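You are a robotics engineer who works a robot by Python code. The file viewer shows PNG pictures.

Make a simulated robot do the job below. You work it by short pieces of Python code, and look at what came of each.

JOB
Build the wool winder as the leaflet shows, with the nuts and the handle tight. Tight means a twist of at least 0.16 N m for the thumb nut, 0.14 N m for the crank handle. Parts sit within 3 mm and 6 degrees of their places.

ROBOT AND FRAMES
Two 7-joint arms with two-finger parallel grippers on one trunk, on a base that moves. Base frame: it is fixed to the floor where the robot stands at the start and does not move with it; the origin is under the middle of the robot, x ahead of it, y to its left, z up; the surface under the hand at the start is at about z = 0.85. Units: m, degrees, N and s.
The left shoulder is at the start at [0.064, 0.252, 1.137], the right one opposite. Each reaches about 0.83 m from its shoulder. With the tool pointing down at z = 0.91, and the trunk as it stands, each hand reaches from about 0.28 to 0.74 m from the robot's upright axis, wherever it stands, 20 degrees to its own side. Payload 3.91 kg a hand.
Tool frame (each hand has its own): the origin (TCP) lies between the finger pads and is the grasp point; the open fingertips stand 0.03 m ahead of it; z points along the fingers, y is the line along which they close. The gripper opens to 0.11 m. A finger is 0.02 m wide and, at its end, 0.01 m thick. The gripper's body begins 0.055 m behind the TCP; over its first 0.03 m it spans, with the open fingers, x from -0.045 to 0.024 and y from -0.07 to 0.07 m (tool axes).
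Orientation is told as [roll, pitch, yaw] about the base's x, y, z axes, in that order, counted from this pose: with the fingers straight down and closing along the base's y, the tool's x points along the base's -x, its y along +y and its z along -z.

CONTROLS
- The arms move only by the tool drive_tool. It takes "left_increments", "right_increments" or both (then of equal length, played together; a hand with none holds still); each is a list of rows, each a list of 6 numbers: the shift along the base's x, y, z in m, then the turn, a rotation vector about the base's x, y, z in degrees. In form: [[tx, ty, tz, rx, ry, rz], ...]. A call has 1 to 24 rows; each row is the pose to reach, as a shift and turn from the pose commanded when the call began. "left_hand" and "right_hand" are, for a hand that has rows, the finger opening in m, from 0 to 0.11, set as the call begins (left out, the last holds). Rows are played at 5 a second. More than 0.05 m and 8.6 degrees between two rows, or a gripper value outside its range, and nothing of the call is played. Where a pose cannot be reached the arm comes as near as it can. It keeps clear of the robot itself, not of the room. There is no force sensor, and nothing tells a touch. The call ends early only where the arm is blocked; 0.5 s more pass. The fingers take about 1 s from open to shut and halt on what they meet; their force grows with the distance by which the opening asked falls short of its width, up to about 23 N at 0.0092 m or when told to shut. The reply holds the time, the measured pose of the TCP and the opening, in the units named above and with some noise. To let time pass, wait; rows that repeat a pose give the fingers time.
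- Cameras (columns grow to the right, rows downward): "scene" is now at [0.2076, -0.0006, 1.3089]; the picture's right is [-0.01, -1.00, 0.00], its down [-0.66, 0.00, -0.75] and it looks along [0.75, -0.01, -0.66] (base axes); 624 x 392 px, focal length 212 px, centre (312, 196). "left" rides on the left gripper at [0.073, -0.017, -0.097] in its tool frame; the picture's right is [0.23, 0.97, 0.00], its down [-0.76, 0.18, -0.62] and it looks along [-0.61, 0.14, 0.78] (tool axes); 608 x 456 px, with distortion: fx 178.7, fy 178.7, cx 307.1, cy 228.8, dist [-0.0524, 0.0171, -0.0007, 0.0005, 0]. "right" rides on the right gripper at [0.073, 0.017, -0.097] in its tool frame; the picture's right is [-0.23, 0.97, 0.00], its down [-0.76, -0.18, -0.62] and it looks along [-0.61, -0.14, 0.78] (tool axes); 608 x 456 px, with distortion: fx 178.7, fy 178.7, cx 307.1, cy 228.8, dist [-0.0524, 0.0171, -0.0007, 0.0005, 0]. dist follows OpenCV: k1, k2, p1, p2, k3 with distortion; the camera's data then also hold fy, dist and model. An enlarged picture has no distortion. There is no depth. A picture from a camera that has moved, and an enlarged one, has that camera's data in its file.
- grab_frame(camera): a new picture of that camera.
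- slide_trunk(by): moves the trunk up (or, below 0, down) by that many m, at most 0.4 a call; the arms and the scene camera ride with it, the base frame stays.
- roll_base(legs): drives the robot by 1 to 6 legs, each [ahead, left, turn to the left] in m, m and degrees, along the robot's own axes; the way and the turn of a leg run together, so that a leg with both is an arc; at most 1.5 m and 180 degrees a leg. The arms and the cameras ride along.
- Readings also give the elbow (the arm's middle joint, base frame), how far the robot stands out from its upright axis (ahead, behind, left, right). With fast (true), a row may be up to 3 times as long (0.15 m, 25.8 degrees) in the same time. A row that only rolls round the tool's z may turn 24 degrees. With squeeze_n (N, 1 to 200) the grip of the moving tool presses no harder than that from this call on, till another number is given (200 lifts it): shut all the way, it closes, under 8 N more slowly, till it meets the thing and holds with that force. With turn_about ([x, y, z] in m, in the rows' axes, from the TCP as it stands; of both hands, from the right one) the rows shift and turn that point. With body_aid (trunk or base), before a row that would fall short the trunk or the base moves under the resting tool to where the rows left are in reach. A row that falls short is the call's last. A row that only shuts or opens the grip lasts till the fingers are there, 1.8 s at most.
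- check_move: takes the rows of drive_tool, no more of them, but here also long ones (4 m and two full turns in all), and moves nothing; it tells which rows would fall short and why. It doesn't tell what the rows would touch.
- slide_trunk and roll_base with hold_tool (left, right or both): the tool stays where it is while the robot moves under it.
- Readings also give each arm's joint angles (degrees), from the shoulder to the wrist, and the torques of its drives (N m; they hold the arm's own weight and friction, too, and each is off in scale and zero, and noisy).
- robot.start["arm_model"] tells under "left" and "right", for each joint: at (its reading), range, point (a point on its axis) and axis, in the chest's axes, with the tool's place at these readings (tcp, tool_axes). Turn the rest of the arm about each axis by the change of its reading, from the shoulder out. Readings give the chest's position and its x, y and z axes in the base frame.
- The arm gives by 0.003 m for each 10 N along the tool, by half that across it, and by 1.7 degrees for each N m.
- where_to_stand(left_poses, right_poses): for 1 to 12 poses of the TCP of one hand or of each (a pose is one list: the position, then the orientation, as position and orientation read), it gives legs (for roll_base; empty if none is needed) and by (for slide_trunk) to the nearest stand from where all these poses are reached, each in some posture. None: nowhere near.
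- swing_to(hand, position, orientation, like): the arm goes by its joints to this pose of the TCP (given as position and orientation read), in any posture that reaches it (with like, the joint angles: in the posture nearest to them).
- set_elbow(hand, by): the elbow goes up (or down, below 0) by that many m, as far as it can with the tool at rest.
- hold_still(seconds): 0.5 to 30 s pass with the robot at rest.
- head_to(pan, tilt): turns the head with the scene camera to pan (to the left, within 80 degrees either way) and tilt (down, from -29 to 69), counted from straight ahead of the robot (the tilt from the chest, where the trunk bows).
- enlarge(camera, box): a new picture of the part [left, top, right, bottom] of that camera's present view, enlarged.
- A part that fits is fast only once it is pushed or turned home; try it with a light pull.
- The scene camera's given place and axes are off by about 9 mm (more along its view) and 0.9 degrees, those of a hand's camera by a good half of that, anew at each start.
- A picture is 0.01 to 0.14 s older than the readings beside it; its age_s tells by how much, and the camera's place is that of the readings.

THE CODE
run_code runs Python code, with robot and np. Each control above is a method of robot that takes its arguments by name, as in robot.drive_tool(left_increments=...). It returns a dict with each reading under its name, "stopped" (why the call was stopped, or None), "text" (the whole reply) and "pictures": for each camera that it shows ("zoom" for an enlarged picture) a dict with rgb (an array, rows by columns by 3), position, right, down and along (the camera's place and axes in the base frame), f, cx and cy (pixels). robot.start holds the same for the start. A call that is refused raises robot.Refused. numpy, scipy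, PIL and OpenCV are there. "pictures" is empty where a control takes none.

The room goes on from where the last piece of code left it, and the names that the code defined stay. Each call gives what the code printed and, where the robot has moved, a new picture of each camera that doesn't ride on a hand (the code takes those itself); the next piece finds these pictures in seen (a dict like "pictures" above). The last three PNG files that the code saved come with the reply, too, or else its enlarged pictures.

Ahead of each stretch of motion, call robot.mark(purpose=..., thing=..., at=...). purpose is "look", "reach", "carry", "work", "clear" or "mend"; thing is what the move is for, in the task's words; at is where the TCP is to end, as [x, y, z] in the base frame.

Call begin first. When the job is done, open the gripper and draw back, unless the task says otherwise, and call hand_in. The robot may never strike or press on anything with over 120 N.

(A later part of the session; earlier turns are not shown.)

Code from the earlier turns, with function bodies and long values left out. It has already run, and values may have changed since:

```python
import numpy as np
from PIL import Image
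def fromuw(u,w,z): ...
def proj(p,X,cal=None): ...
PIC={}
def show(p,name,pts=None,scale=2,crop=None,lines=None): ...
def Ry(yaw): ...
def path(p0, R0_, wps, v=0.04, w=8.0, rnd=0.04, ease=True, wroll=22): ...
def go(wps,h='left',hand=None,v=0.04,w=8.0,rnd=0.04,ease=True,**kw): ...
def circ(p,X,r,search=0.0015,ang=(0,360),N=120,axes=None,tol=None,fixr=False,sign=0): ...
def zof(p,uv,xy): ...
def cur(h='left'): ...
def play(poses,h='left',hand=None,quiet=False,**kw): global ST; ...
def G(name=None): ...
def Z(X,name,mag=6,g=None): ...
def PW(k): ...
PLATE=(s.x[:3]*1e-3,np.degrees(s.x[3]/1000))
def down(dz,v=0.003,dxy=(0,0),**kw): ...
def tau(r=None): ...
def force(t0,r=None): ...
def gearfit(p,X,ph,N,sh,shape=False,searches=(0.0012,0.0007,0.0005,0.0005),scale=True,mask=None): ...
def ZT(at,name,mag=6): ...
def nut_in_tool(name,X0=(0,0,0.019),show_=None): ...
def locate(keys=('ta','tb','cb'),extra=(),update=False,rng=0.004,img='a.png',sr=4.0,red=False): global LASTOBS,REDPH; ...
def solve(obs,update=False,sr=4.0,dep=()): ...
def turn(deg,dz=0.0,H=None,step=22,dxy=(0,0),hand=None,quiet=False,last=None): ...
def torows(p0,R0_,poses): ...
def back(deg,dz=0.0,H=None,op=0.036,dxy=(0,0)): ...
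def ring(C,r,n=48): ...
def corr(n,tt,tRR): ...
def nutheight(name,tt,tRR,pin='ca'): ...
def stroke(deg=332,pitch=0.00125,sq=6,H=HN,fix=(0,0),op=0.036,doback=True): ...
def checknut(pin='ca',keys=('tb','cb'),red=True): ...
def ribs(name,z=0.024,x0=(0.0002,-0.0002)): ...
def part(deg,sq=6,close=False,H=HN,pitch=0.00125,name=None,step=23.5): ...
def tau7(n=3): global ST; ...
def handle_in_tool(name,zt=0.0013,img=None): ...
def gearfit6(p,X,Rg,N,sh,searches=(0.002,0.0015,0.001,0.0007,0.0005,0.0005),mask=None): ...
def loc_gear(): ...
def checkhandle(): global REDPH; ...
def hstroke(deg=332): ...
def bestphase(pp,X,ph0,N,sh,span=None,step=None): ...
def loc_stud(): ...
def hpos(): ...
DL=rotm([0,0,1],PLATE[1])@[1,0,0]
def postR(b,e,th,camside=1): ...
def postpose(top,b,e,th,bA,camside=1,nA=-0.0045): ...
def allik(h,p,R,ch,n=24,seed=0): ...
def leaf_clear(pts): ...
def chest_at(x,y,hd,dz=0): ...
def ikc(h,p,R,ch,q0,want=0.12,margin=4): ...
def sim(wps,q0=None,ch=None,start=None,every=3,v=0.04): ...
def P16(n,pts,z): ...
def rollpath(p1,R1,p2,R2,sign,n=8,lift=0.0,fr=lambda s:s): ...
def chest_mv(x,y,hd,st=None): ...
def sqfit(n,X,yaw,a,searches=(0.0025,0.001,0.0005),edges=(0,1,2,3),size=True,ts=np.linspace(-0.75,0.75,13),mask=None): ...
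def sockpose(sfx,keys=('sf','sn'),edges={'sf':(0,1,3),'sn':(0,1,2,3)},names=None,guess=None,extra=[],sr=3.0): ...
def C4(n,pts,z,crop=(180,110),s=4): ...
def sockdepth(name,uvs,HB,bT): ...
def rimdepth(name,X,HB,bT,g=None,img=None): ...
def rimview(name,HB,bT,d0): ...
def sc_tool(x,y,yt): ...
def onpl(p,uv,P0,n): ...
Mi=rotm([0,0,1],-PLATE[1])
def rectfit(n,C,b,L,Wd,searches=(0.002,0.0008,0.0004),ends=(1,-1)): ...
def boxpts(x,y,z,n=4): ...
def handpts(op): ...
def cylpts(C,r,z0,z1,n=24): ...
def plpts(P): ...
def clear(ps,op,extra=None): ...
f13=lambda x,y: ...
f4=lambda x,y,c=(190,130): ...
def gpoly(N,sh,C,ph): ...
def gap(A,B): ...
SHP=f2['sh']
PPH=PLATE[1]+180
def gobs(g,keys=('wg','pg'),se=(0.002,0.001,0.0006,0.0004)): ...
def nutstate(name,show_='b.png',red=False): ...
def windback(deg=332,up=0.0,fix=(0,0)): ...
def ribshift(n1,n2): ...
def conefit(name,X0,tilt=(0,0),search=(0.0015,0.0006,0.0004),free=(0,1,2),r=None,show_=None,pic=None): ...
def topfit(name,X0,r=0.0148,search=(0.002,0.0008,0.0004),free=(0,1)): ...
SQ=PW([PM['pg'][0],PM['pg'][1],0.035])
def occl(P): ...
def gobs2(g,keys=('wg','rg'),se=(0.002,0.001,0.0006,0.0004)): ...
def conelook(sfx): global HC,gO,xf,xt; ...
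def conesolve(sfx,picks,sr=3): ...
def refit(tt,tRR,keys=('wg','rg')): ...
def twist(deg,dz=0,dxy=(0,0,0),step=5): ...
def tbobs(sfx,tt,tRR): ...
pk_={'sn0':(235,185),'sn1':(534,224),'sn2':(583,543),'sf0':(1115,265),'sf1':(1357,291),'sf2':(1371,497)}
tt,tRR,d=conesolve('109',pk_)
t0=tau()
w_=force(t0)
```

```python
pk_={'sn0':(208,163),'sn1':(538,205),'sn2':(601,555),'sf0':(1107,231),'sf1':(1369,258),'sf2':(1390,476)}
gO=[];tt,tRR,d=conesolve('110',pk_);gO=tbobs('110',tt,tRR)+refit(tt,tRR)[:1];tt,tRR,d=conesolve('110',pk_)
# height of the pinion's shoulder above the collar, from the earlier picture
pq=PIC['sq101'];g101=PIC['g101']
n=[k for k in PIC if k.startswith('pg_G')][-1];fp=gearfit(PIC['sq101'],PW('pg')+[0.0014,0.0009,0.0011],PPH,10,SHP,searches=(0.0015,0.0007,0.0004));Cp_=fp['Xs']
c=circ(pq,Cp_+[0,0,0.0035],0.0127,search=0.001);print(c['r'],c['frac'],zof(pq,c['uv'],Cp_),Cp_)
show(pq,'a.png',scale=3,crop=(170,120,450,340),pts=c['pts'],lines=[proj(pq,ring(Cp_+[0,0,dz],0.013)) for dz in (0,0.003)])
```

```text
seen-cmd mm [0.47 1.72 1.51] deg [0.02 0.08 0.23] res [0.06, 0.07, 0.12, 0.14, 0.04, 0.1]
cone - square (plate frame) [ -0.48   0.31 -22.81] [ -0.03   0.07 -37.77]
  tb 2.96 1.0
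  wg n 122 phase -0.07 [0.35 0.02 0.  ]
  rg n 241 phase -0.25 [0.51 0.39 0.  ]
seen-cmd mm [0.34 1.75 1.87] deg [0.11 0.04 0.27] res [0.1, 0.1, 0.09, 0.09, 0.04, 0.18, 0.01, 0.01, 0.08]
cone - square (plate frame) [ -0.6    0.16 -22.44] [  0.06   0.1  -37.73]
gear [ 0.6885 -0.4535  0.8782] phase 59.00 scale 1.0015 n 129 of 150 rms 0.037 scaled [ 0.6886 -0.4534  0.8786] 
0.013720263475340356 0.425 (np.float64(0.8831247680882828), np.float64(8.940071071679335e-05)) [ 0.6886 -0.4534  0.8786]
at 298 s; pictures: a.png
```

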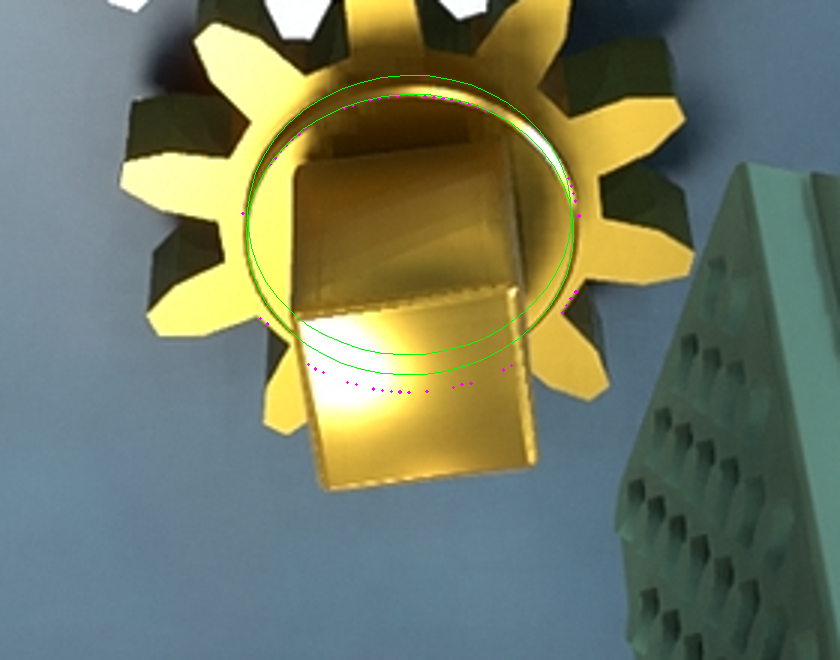

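```python
pc,Rc_=cur();play([(pc-[0,0,0.002],Rc_),(pc-[0,0,0.004],Rc_)]);force(t0)
g=G();Z(PW('tb'),'press111',4,g)
play([(pc-[0,0,0.001],Rc_),(pc+[0,0,0.002],Rc_),(pc+[0,0,0.004],Rc_)]);force(t0)
F=conelook('111')
```

```text
t 298.6 stopped None | pos [0.6881, -0.4547, 0.9706] rpy [0.2, 0.1, -37.7] w 0.0365 
   q [97.1, 18.1, -102.1, 53.3, 95.4, -77.8, 38.5] tau [15.11, 0.39, 3.93, -0.33, 0.03, 0.76, 0.07] elbow [0.6138 0.0399 1.2203] chest z 1.2514
   read-cmd mm [0.5 1.1 5. ]
   force of hand on world N [  1.4  -2.3 -14.2] moment [-0.06  0.13  0.01]
t 299.5 stopped None | pos [0.6897, -0.454, 0.9743] rpy [0.1, 0.2, -37.7] w 0.0365 
   q [97.5, 18.4, -101.9, 54.0, 95.4, -78.2, 38.8] tau [21.25, 0.43, 7.92, -0.91, 0.01, 0.16, 0.01] elbow [0.6113 0.0406 1.2244] chest z 1.2515
   read-cmd mm [2.1 1.8 0.7]
   force of hand on world N [ 0.8 -0.8 -0.9] moment [ 0.14  0.18 -0.05]
flange [ -0.39  -0.36 -91.8    0.     0.    37.6 ] n 94 rms px 0.30
top [ 0.75  0.05 15.53 14.55] n 57 rms px 0.10
  wg n 117 phase -0.29
  rg n 274 phase -0.41
at 300 s; pictures: scene, c.png, a.png
```

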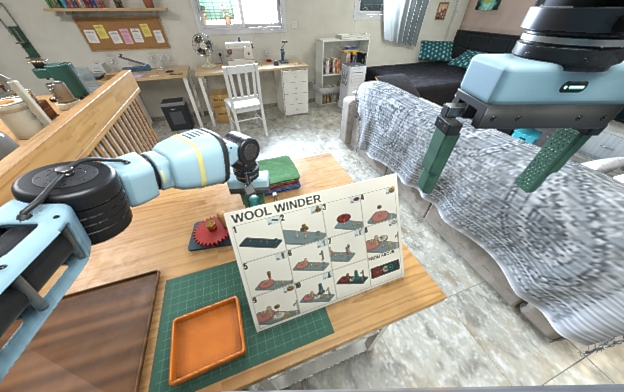

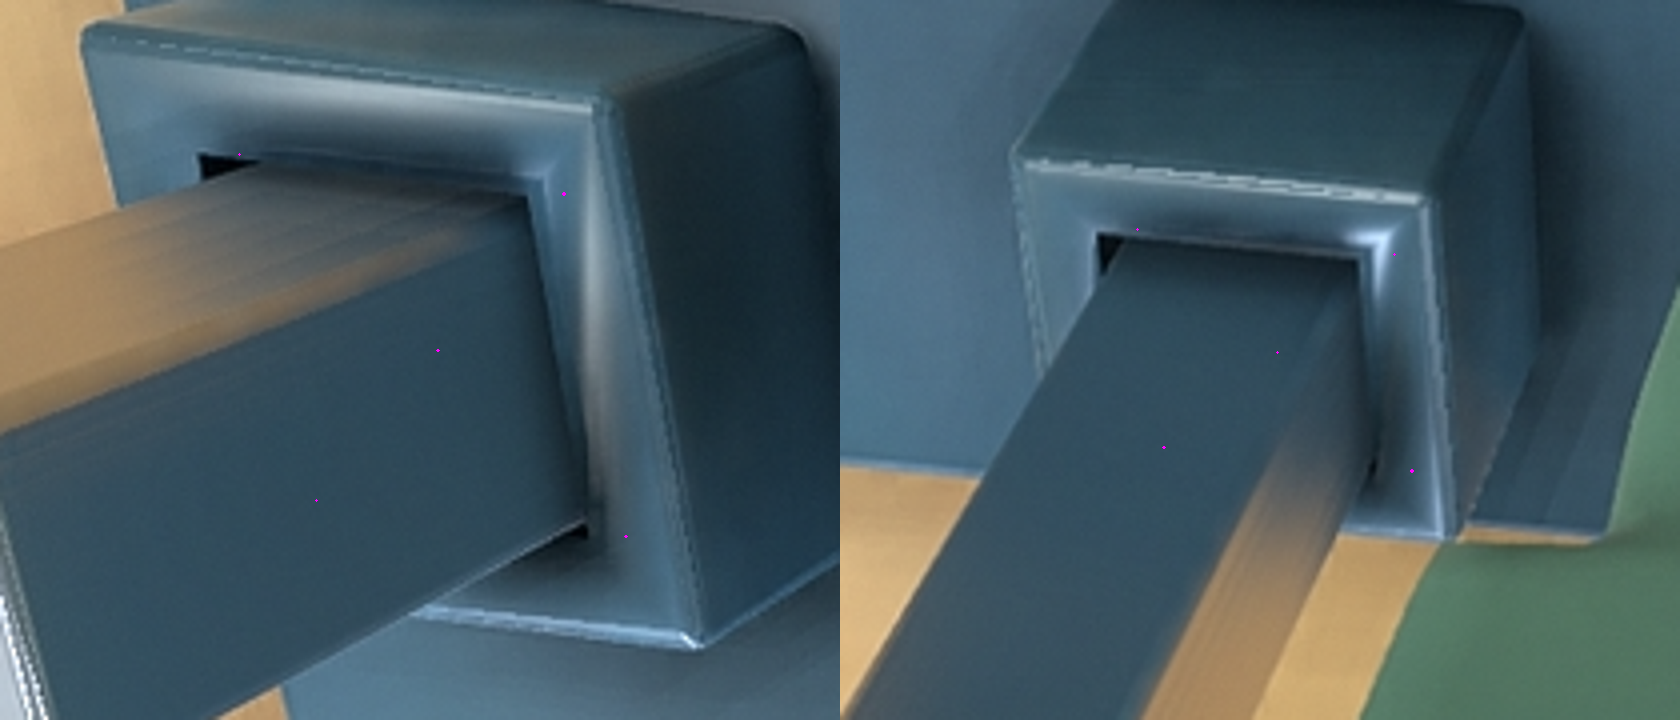

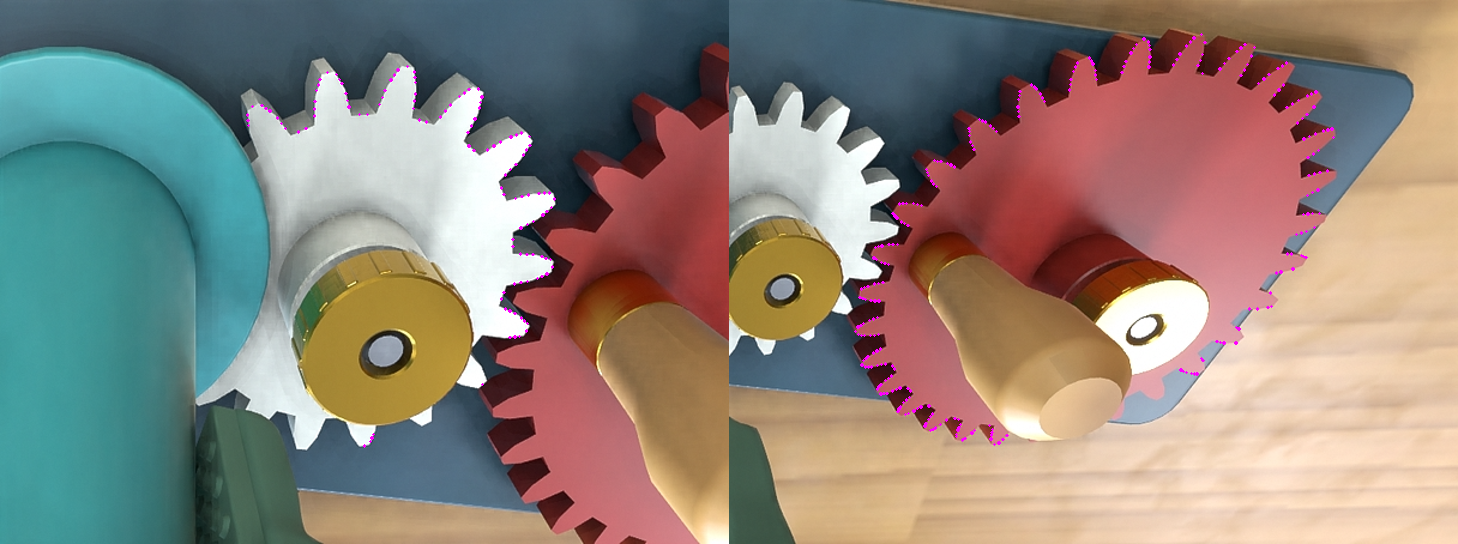

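```python
pc,Rc_=cur();play([(pc-[0,0,0.0025],Rc_),(pc-[0,0,0.0045],Rc_)]);force(t0)
pc,Rc_=cur();pup=pc+[0,0,0.095];pend=fromuw(0.76,-0.04,1.10)
robot.mark(purpose='clear',thing='teal cone',at=pend.tolist())
ps=path(pc+[0,0,0.002],Rc_,[(pup,Rc_)],0.03);print(clear(ps,0.052))
play([(pc+[0,0,0.0015],Rc_),(pc+[0,0,0.002],Rc_)]+ps,hand=0.054,squeeze_n=200)
g=G('g112');show(g,'a.png',scale=1.6)
p=Z(PW([0.12,0,0.03]),'fin112',2.0,g);show(p,'b.png',scale=2)
```

```text
t 300.2 stopped None | pos [0.6873, -0.4547, 0.9713] rpy [0.0, 0.2, -37.7] w 0.0365 
   q [97.1, 18.3, -101.8, 53.6, 95.2, -77.9, 38.6] tau [19.11, 1.09, 6.56, -0.54, -0.12, 0.1, 0.06] elbow [0.6138 0.0417 1.224 ] chest z 1.2527
   read-cmd mm [-0.3  1.1  2.2]
   force of hand on world N [ 0.4  0.4 -4.7] moment [ 0.03  0.   -0.01]
{'longpost': 29, 'ring': 24, 'handle': 60, 'pinb': 50, 'pinion': 56, 'leaf': 52, 'prop': 105, 'shortpost': 59}
t 302.0 stopped None | pos [0.6885, -0.454, 1.0623] rpy [0.0, 0.2, -38.0] w 0.0545 
   q [106.4, 20.1, -101.3, 57.5, 99.8, -85.2, 39.6] tau [21.6, 0.44, 8.64, -0.78, 0.04, -0.07, 0.07] elbow [0.6116 0.0525 1.2741] chest z 1.2506
   read-cmd mm [ 0.9  1.8 -1.8]
at 302 s; pictures: scene, a.png, b.png
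```

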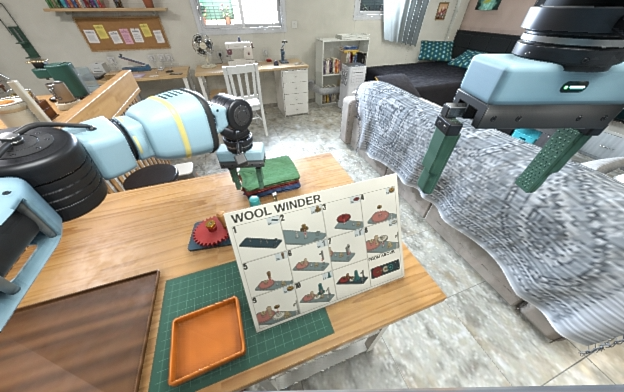

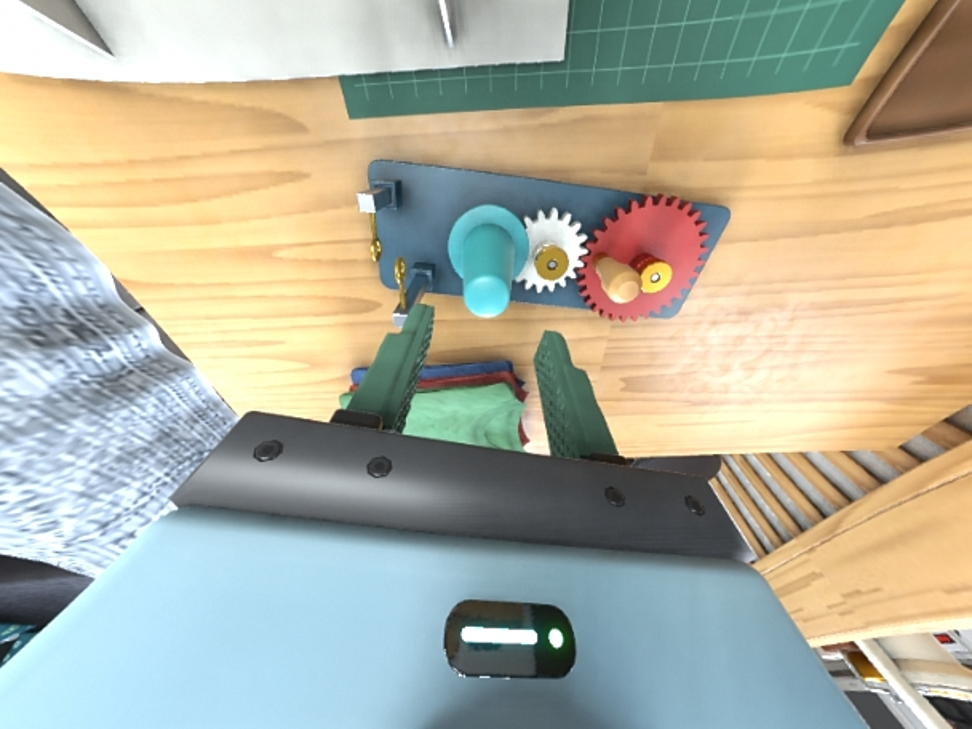

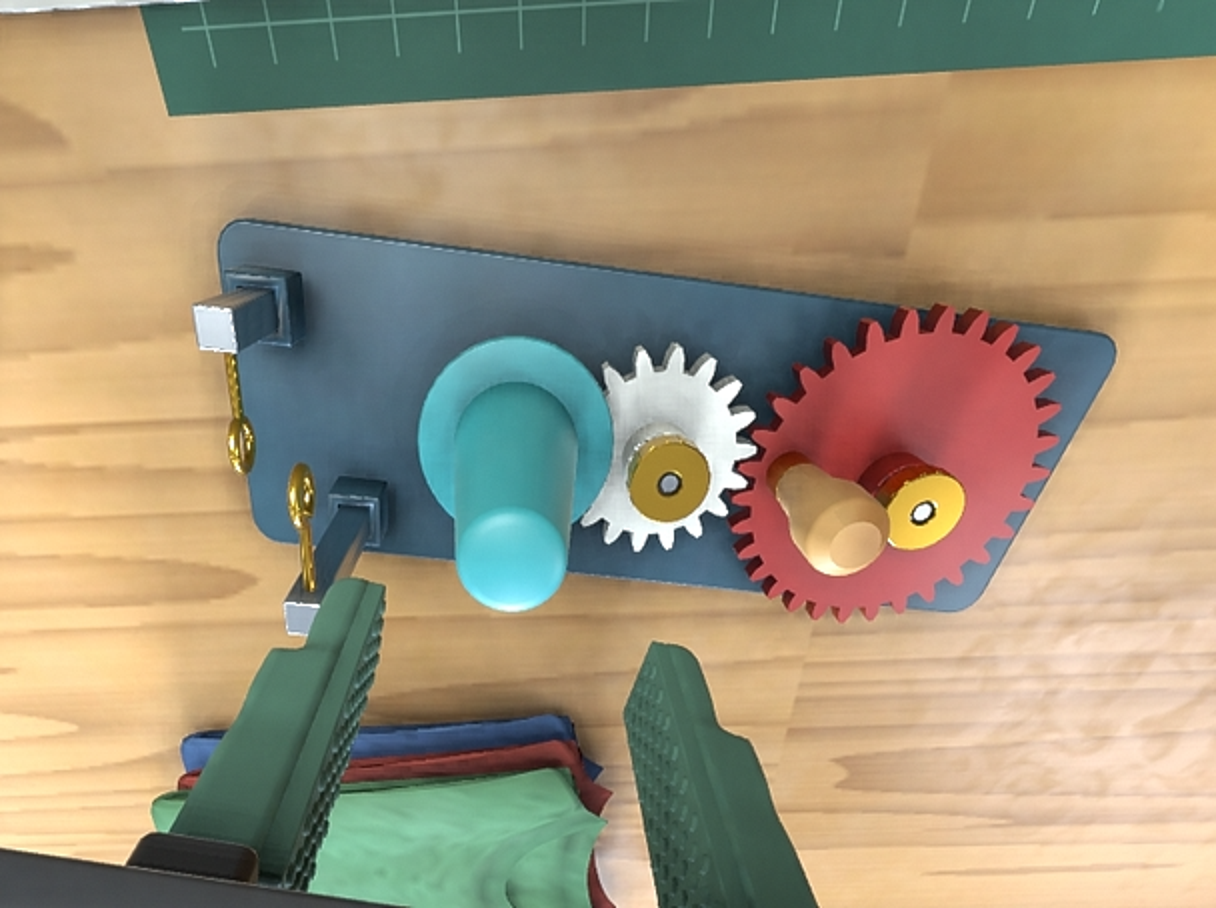

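```python
tt,tRR=locate(('ta','tb'),red=True,img=None)
Z(PW('sn'),'sn112',6,g);Z(PW('sf'),'sf112',6,g)
p=Z(SQ-[0,0,0.02],'cf112',5,g);pp=corr('cf112',tt,tRR);xw=conefit('cf112',SQ-[0,0,0.0224],pic=pp,search=(0.002,0.001,0.0005));print('flange underside in plate frame',Mi@(xw[:3]*1e-3-PLATE[0])*1000)
Z(SQ+[0,0,0.085],'ct112',6,g);PIC['ct112c']=corr('ct112',tt,tRR);x2,pts=topfit('ct112c',SQ+[0,0,-0.0224+0.1073],r=0.01455);print('top in plate frame',Mi@(x2[:3]*1e-3-PLATE[0])*1000)
pend=fromuw(0.72,0.06,1.10)
robot.mark(purpose='clear',thing='wool winder',at=pend.tolist())
go([(pend,Ry(-50))],hand=0.11,v=0.04)
g=G('g113');show(g,'a.png',scale=1.6)
p=Z(PW([0.13,0,0.03]),'fin113',3.2,g);show(p,'b.png',scale=2)
z=robot.enlarge(camera='scene',box=[170,170,310,270])['pictures']['zoom'];im=Image.fromarray(z['rgb'].astype(np.uint8));im.resize((im.width*2,im.height*2),Image.BICUBIC).save('c.png')
```

```text
gear [ 0.7665 -0.3254  0.8771] phase -121.87 scale 0.9995 n 399 of 450 rms 0.075 scaled [ 0.7666 -0.3254  0.877 ] 
seen-cmd mm [-0.32  2.24  0.14] deg [-0.07  0.09  0.  ] res [0.16, 0.12, 0.11]
red phase rel. plate -0.83
flange [ 686.65 -454.63  880.75    0.      0.     37.6 ] n 122 rms px 0.15
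flange underside in plate frame [153.2001   0.2024  13.6048]
top [ 687.58 -454.94  987.05   14.55] n 57 rms px 0.22
top in plate frame [152.9838   1.1587 119.9   ]
t 304.1 stopped None | pos [0.6971, -0.1911, 1.099] rpy [-0.2, 0.2, -50.1] w 0.11 
   q [115.5, 66.5, -101.6, 104.0, 96.5, -90.7, 28.0] tau [13.13, -1.61, 10.54, -0.77, 0.11, -0.07, -0.04] elbow [0.5326 0.3058 1.2838] chest z 1.2507
   read-cmd mm [-0.2 -1.3 -1. ]
at 304 s; pictures: scene, a.png, b.png, c.png
```

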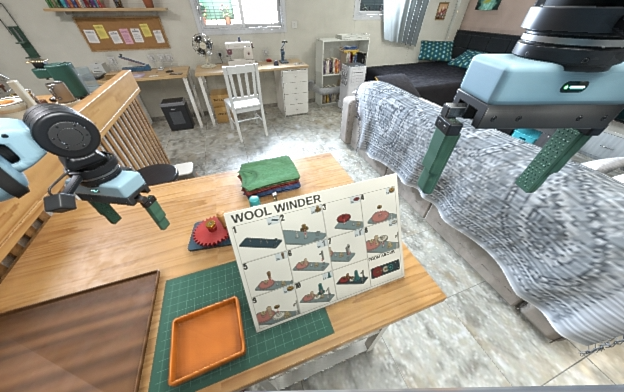

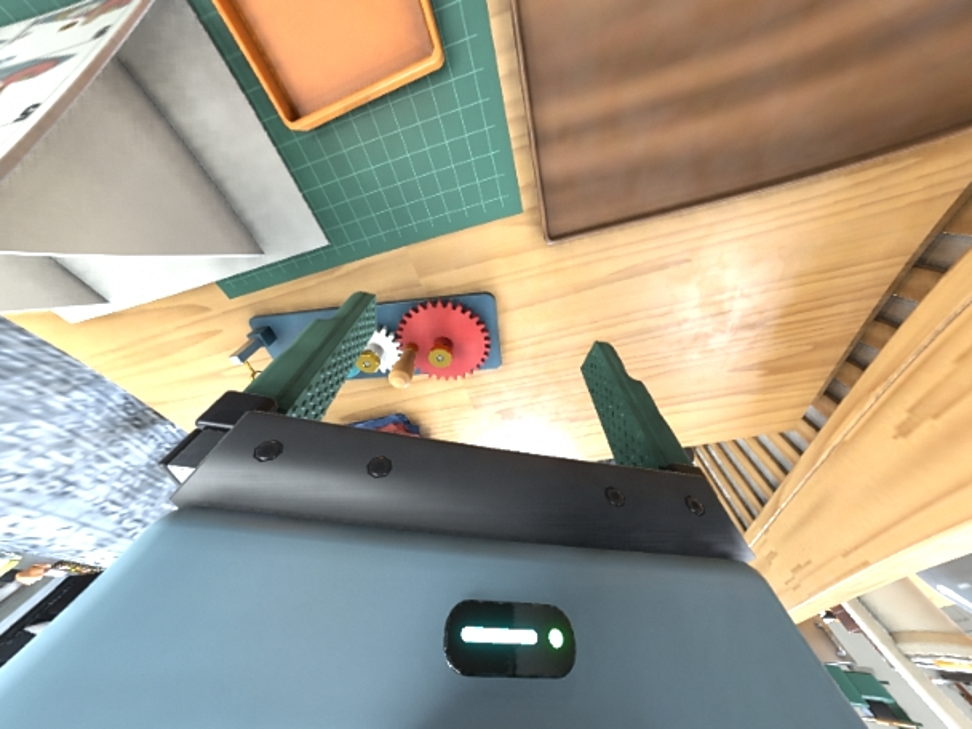

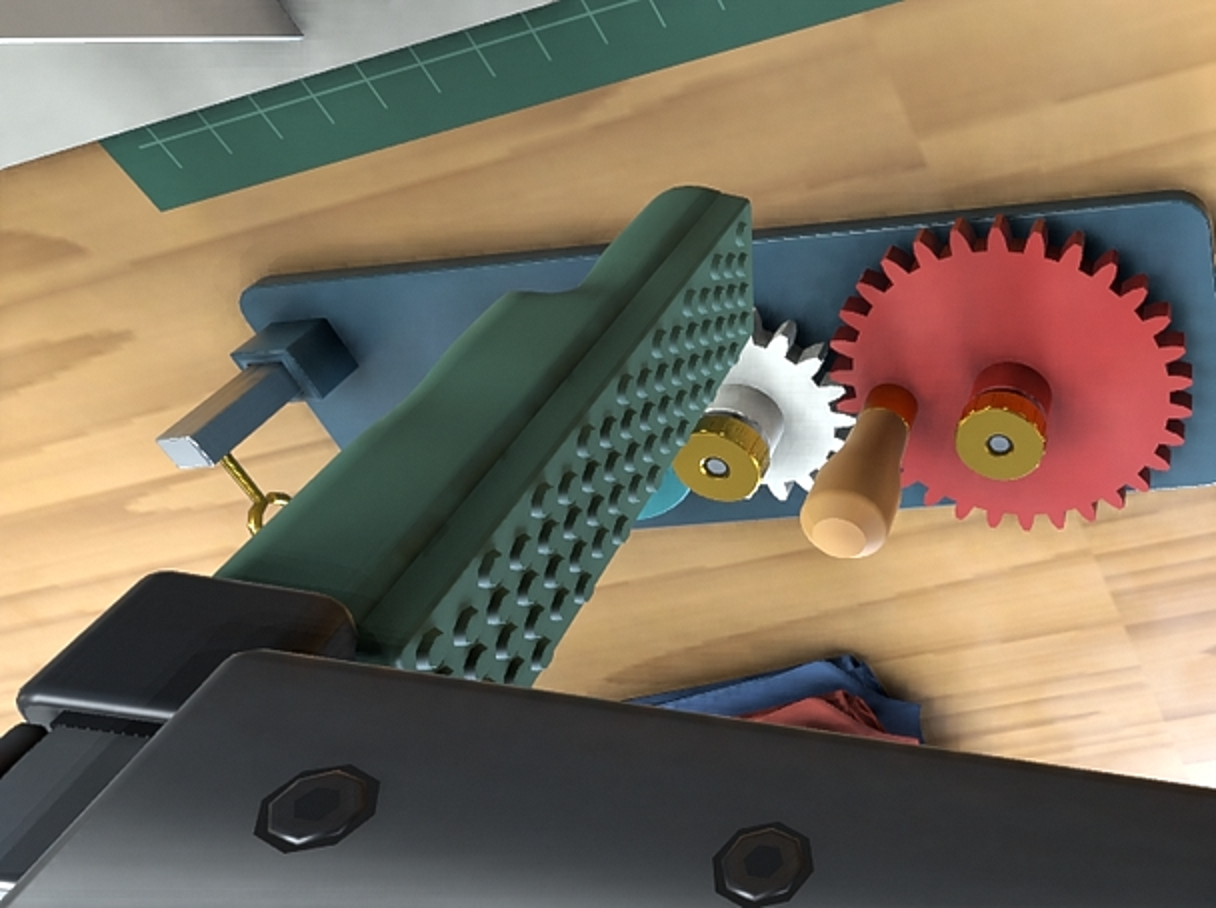

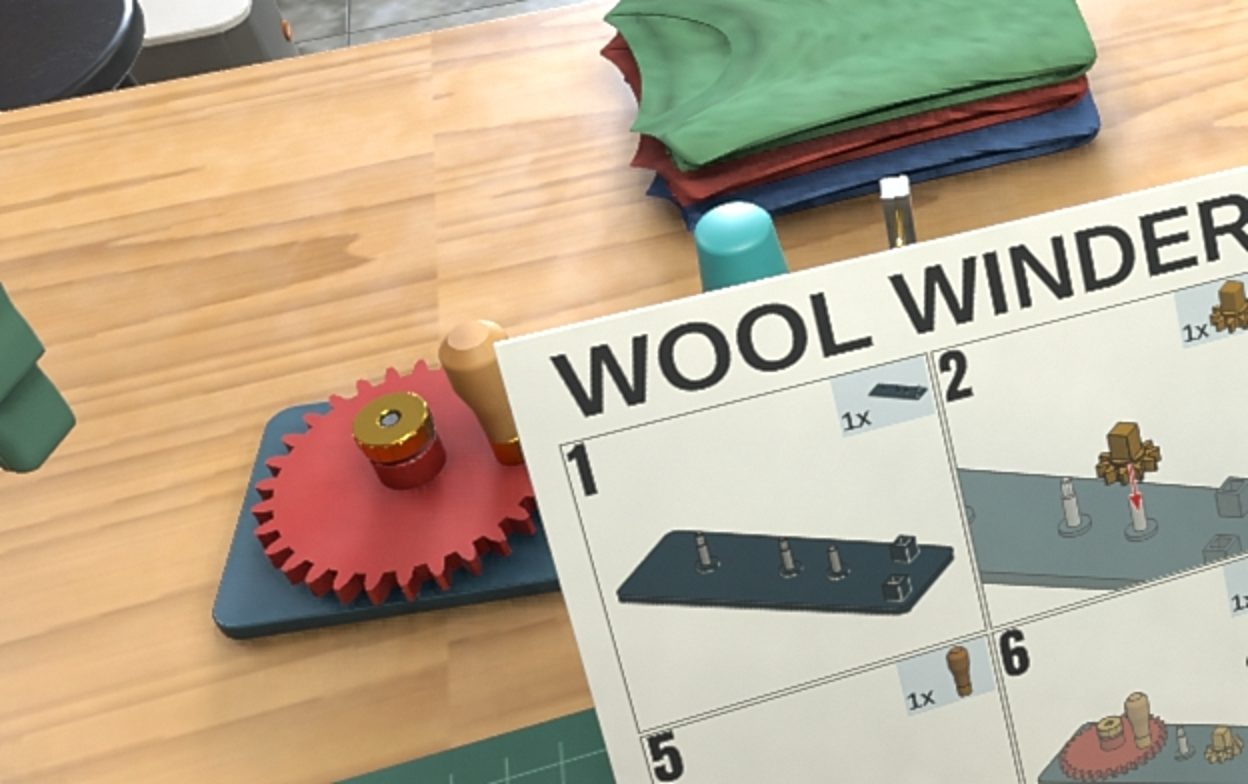

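Request:
hand_in()

```text
Handed in.
```

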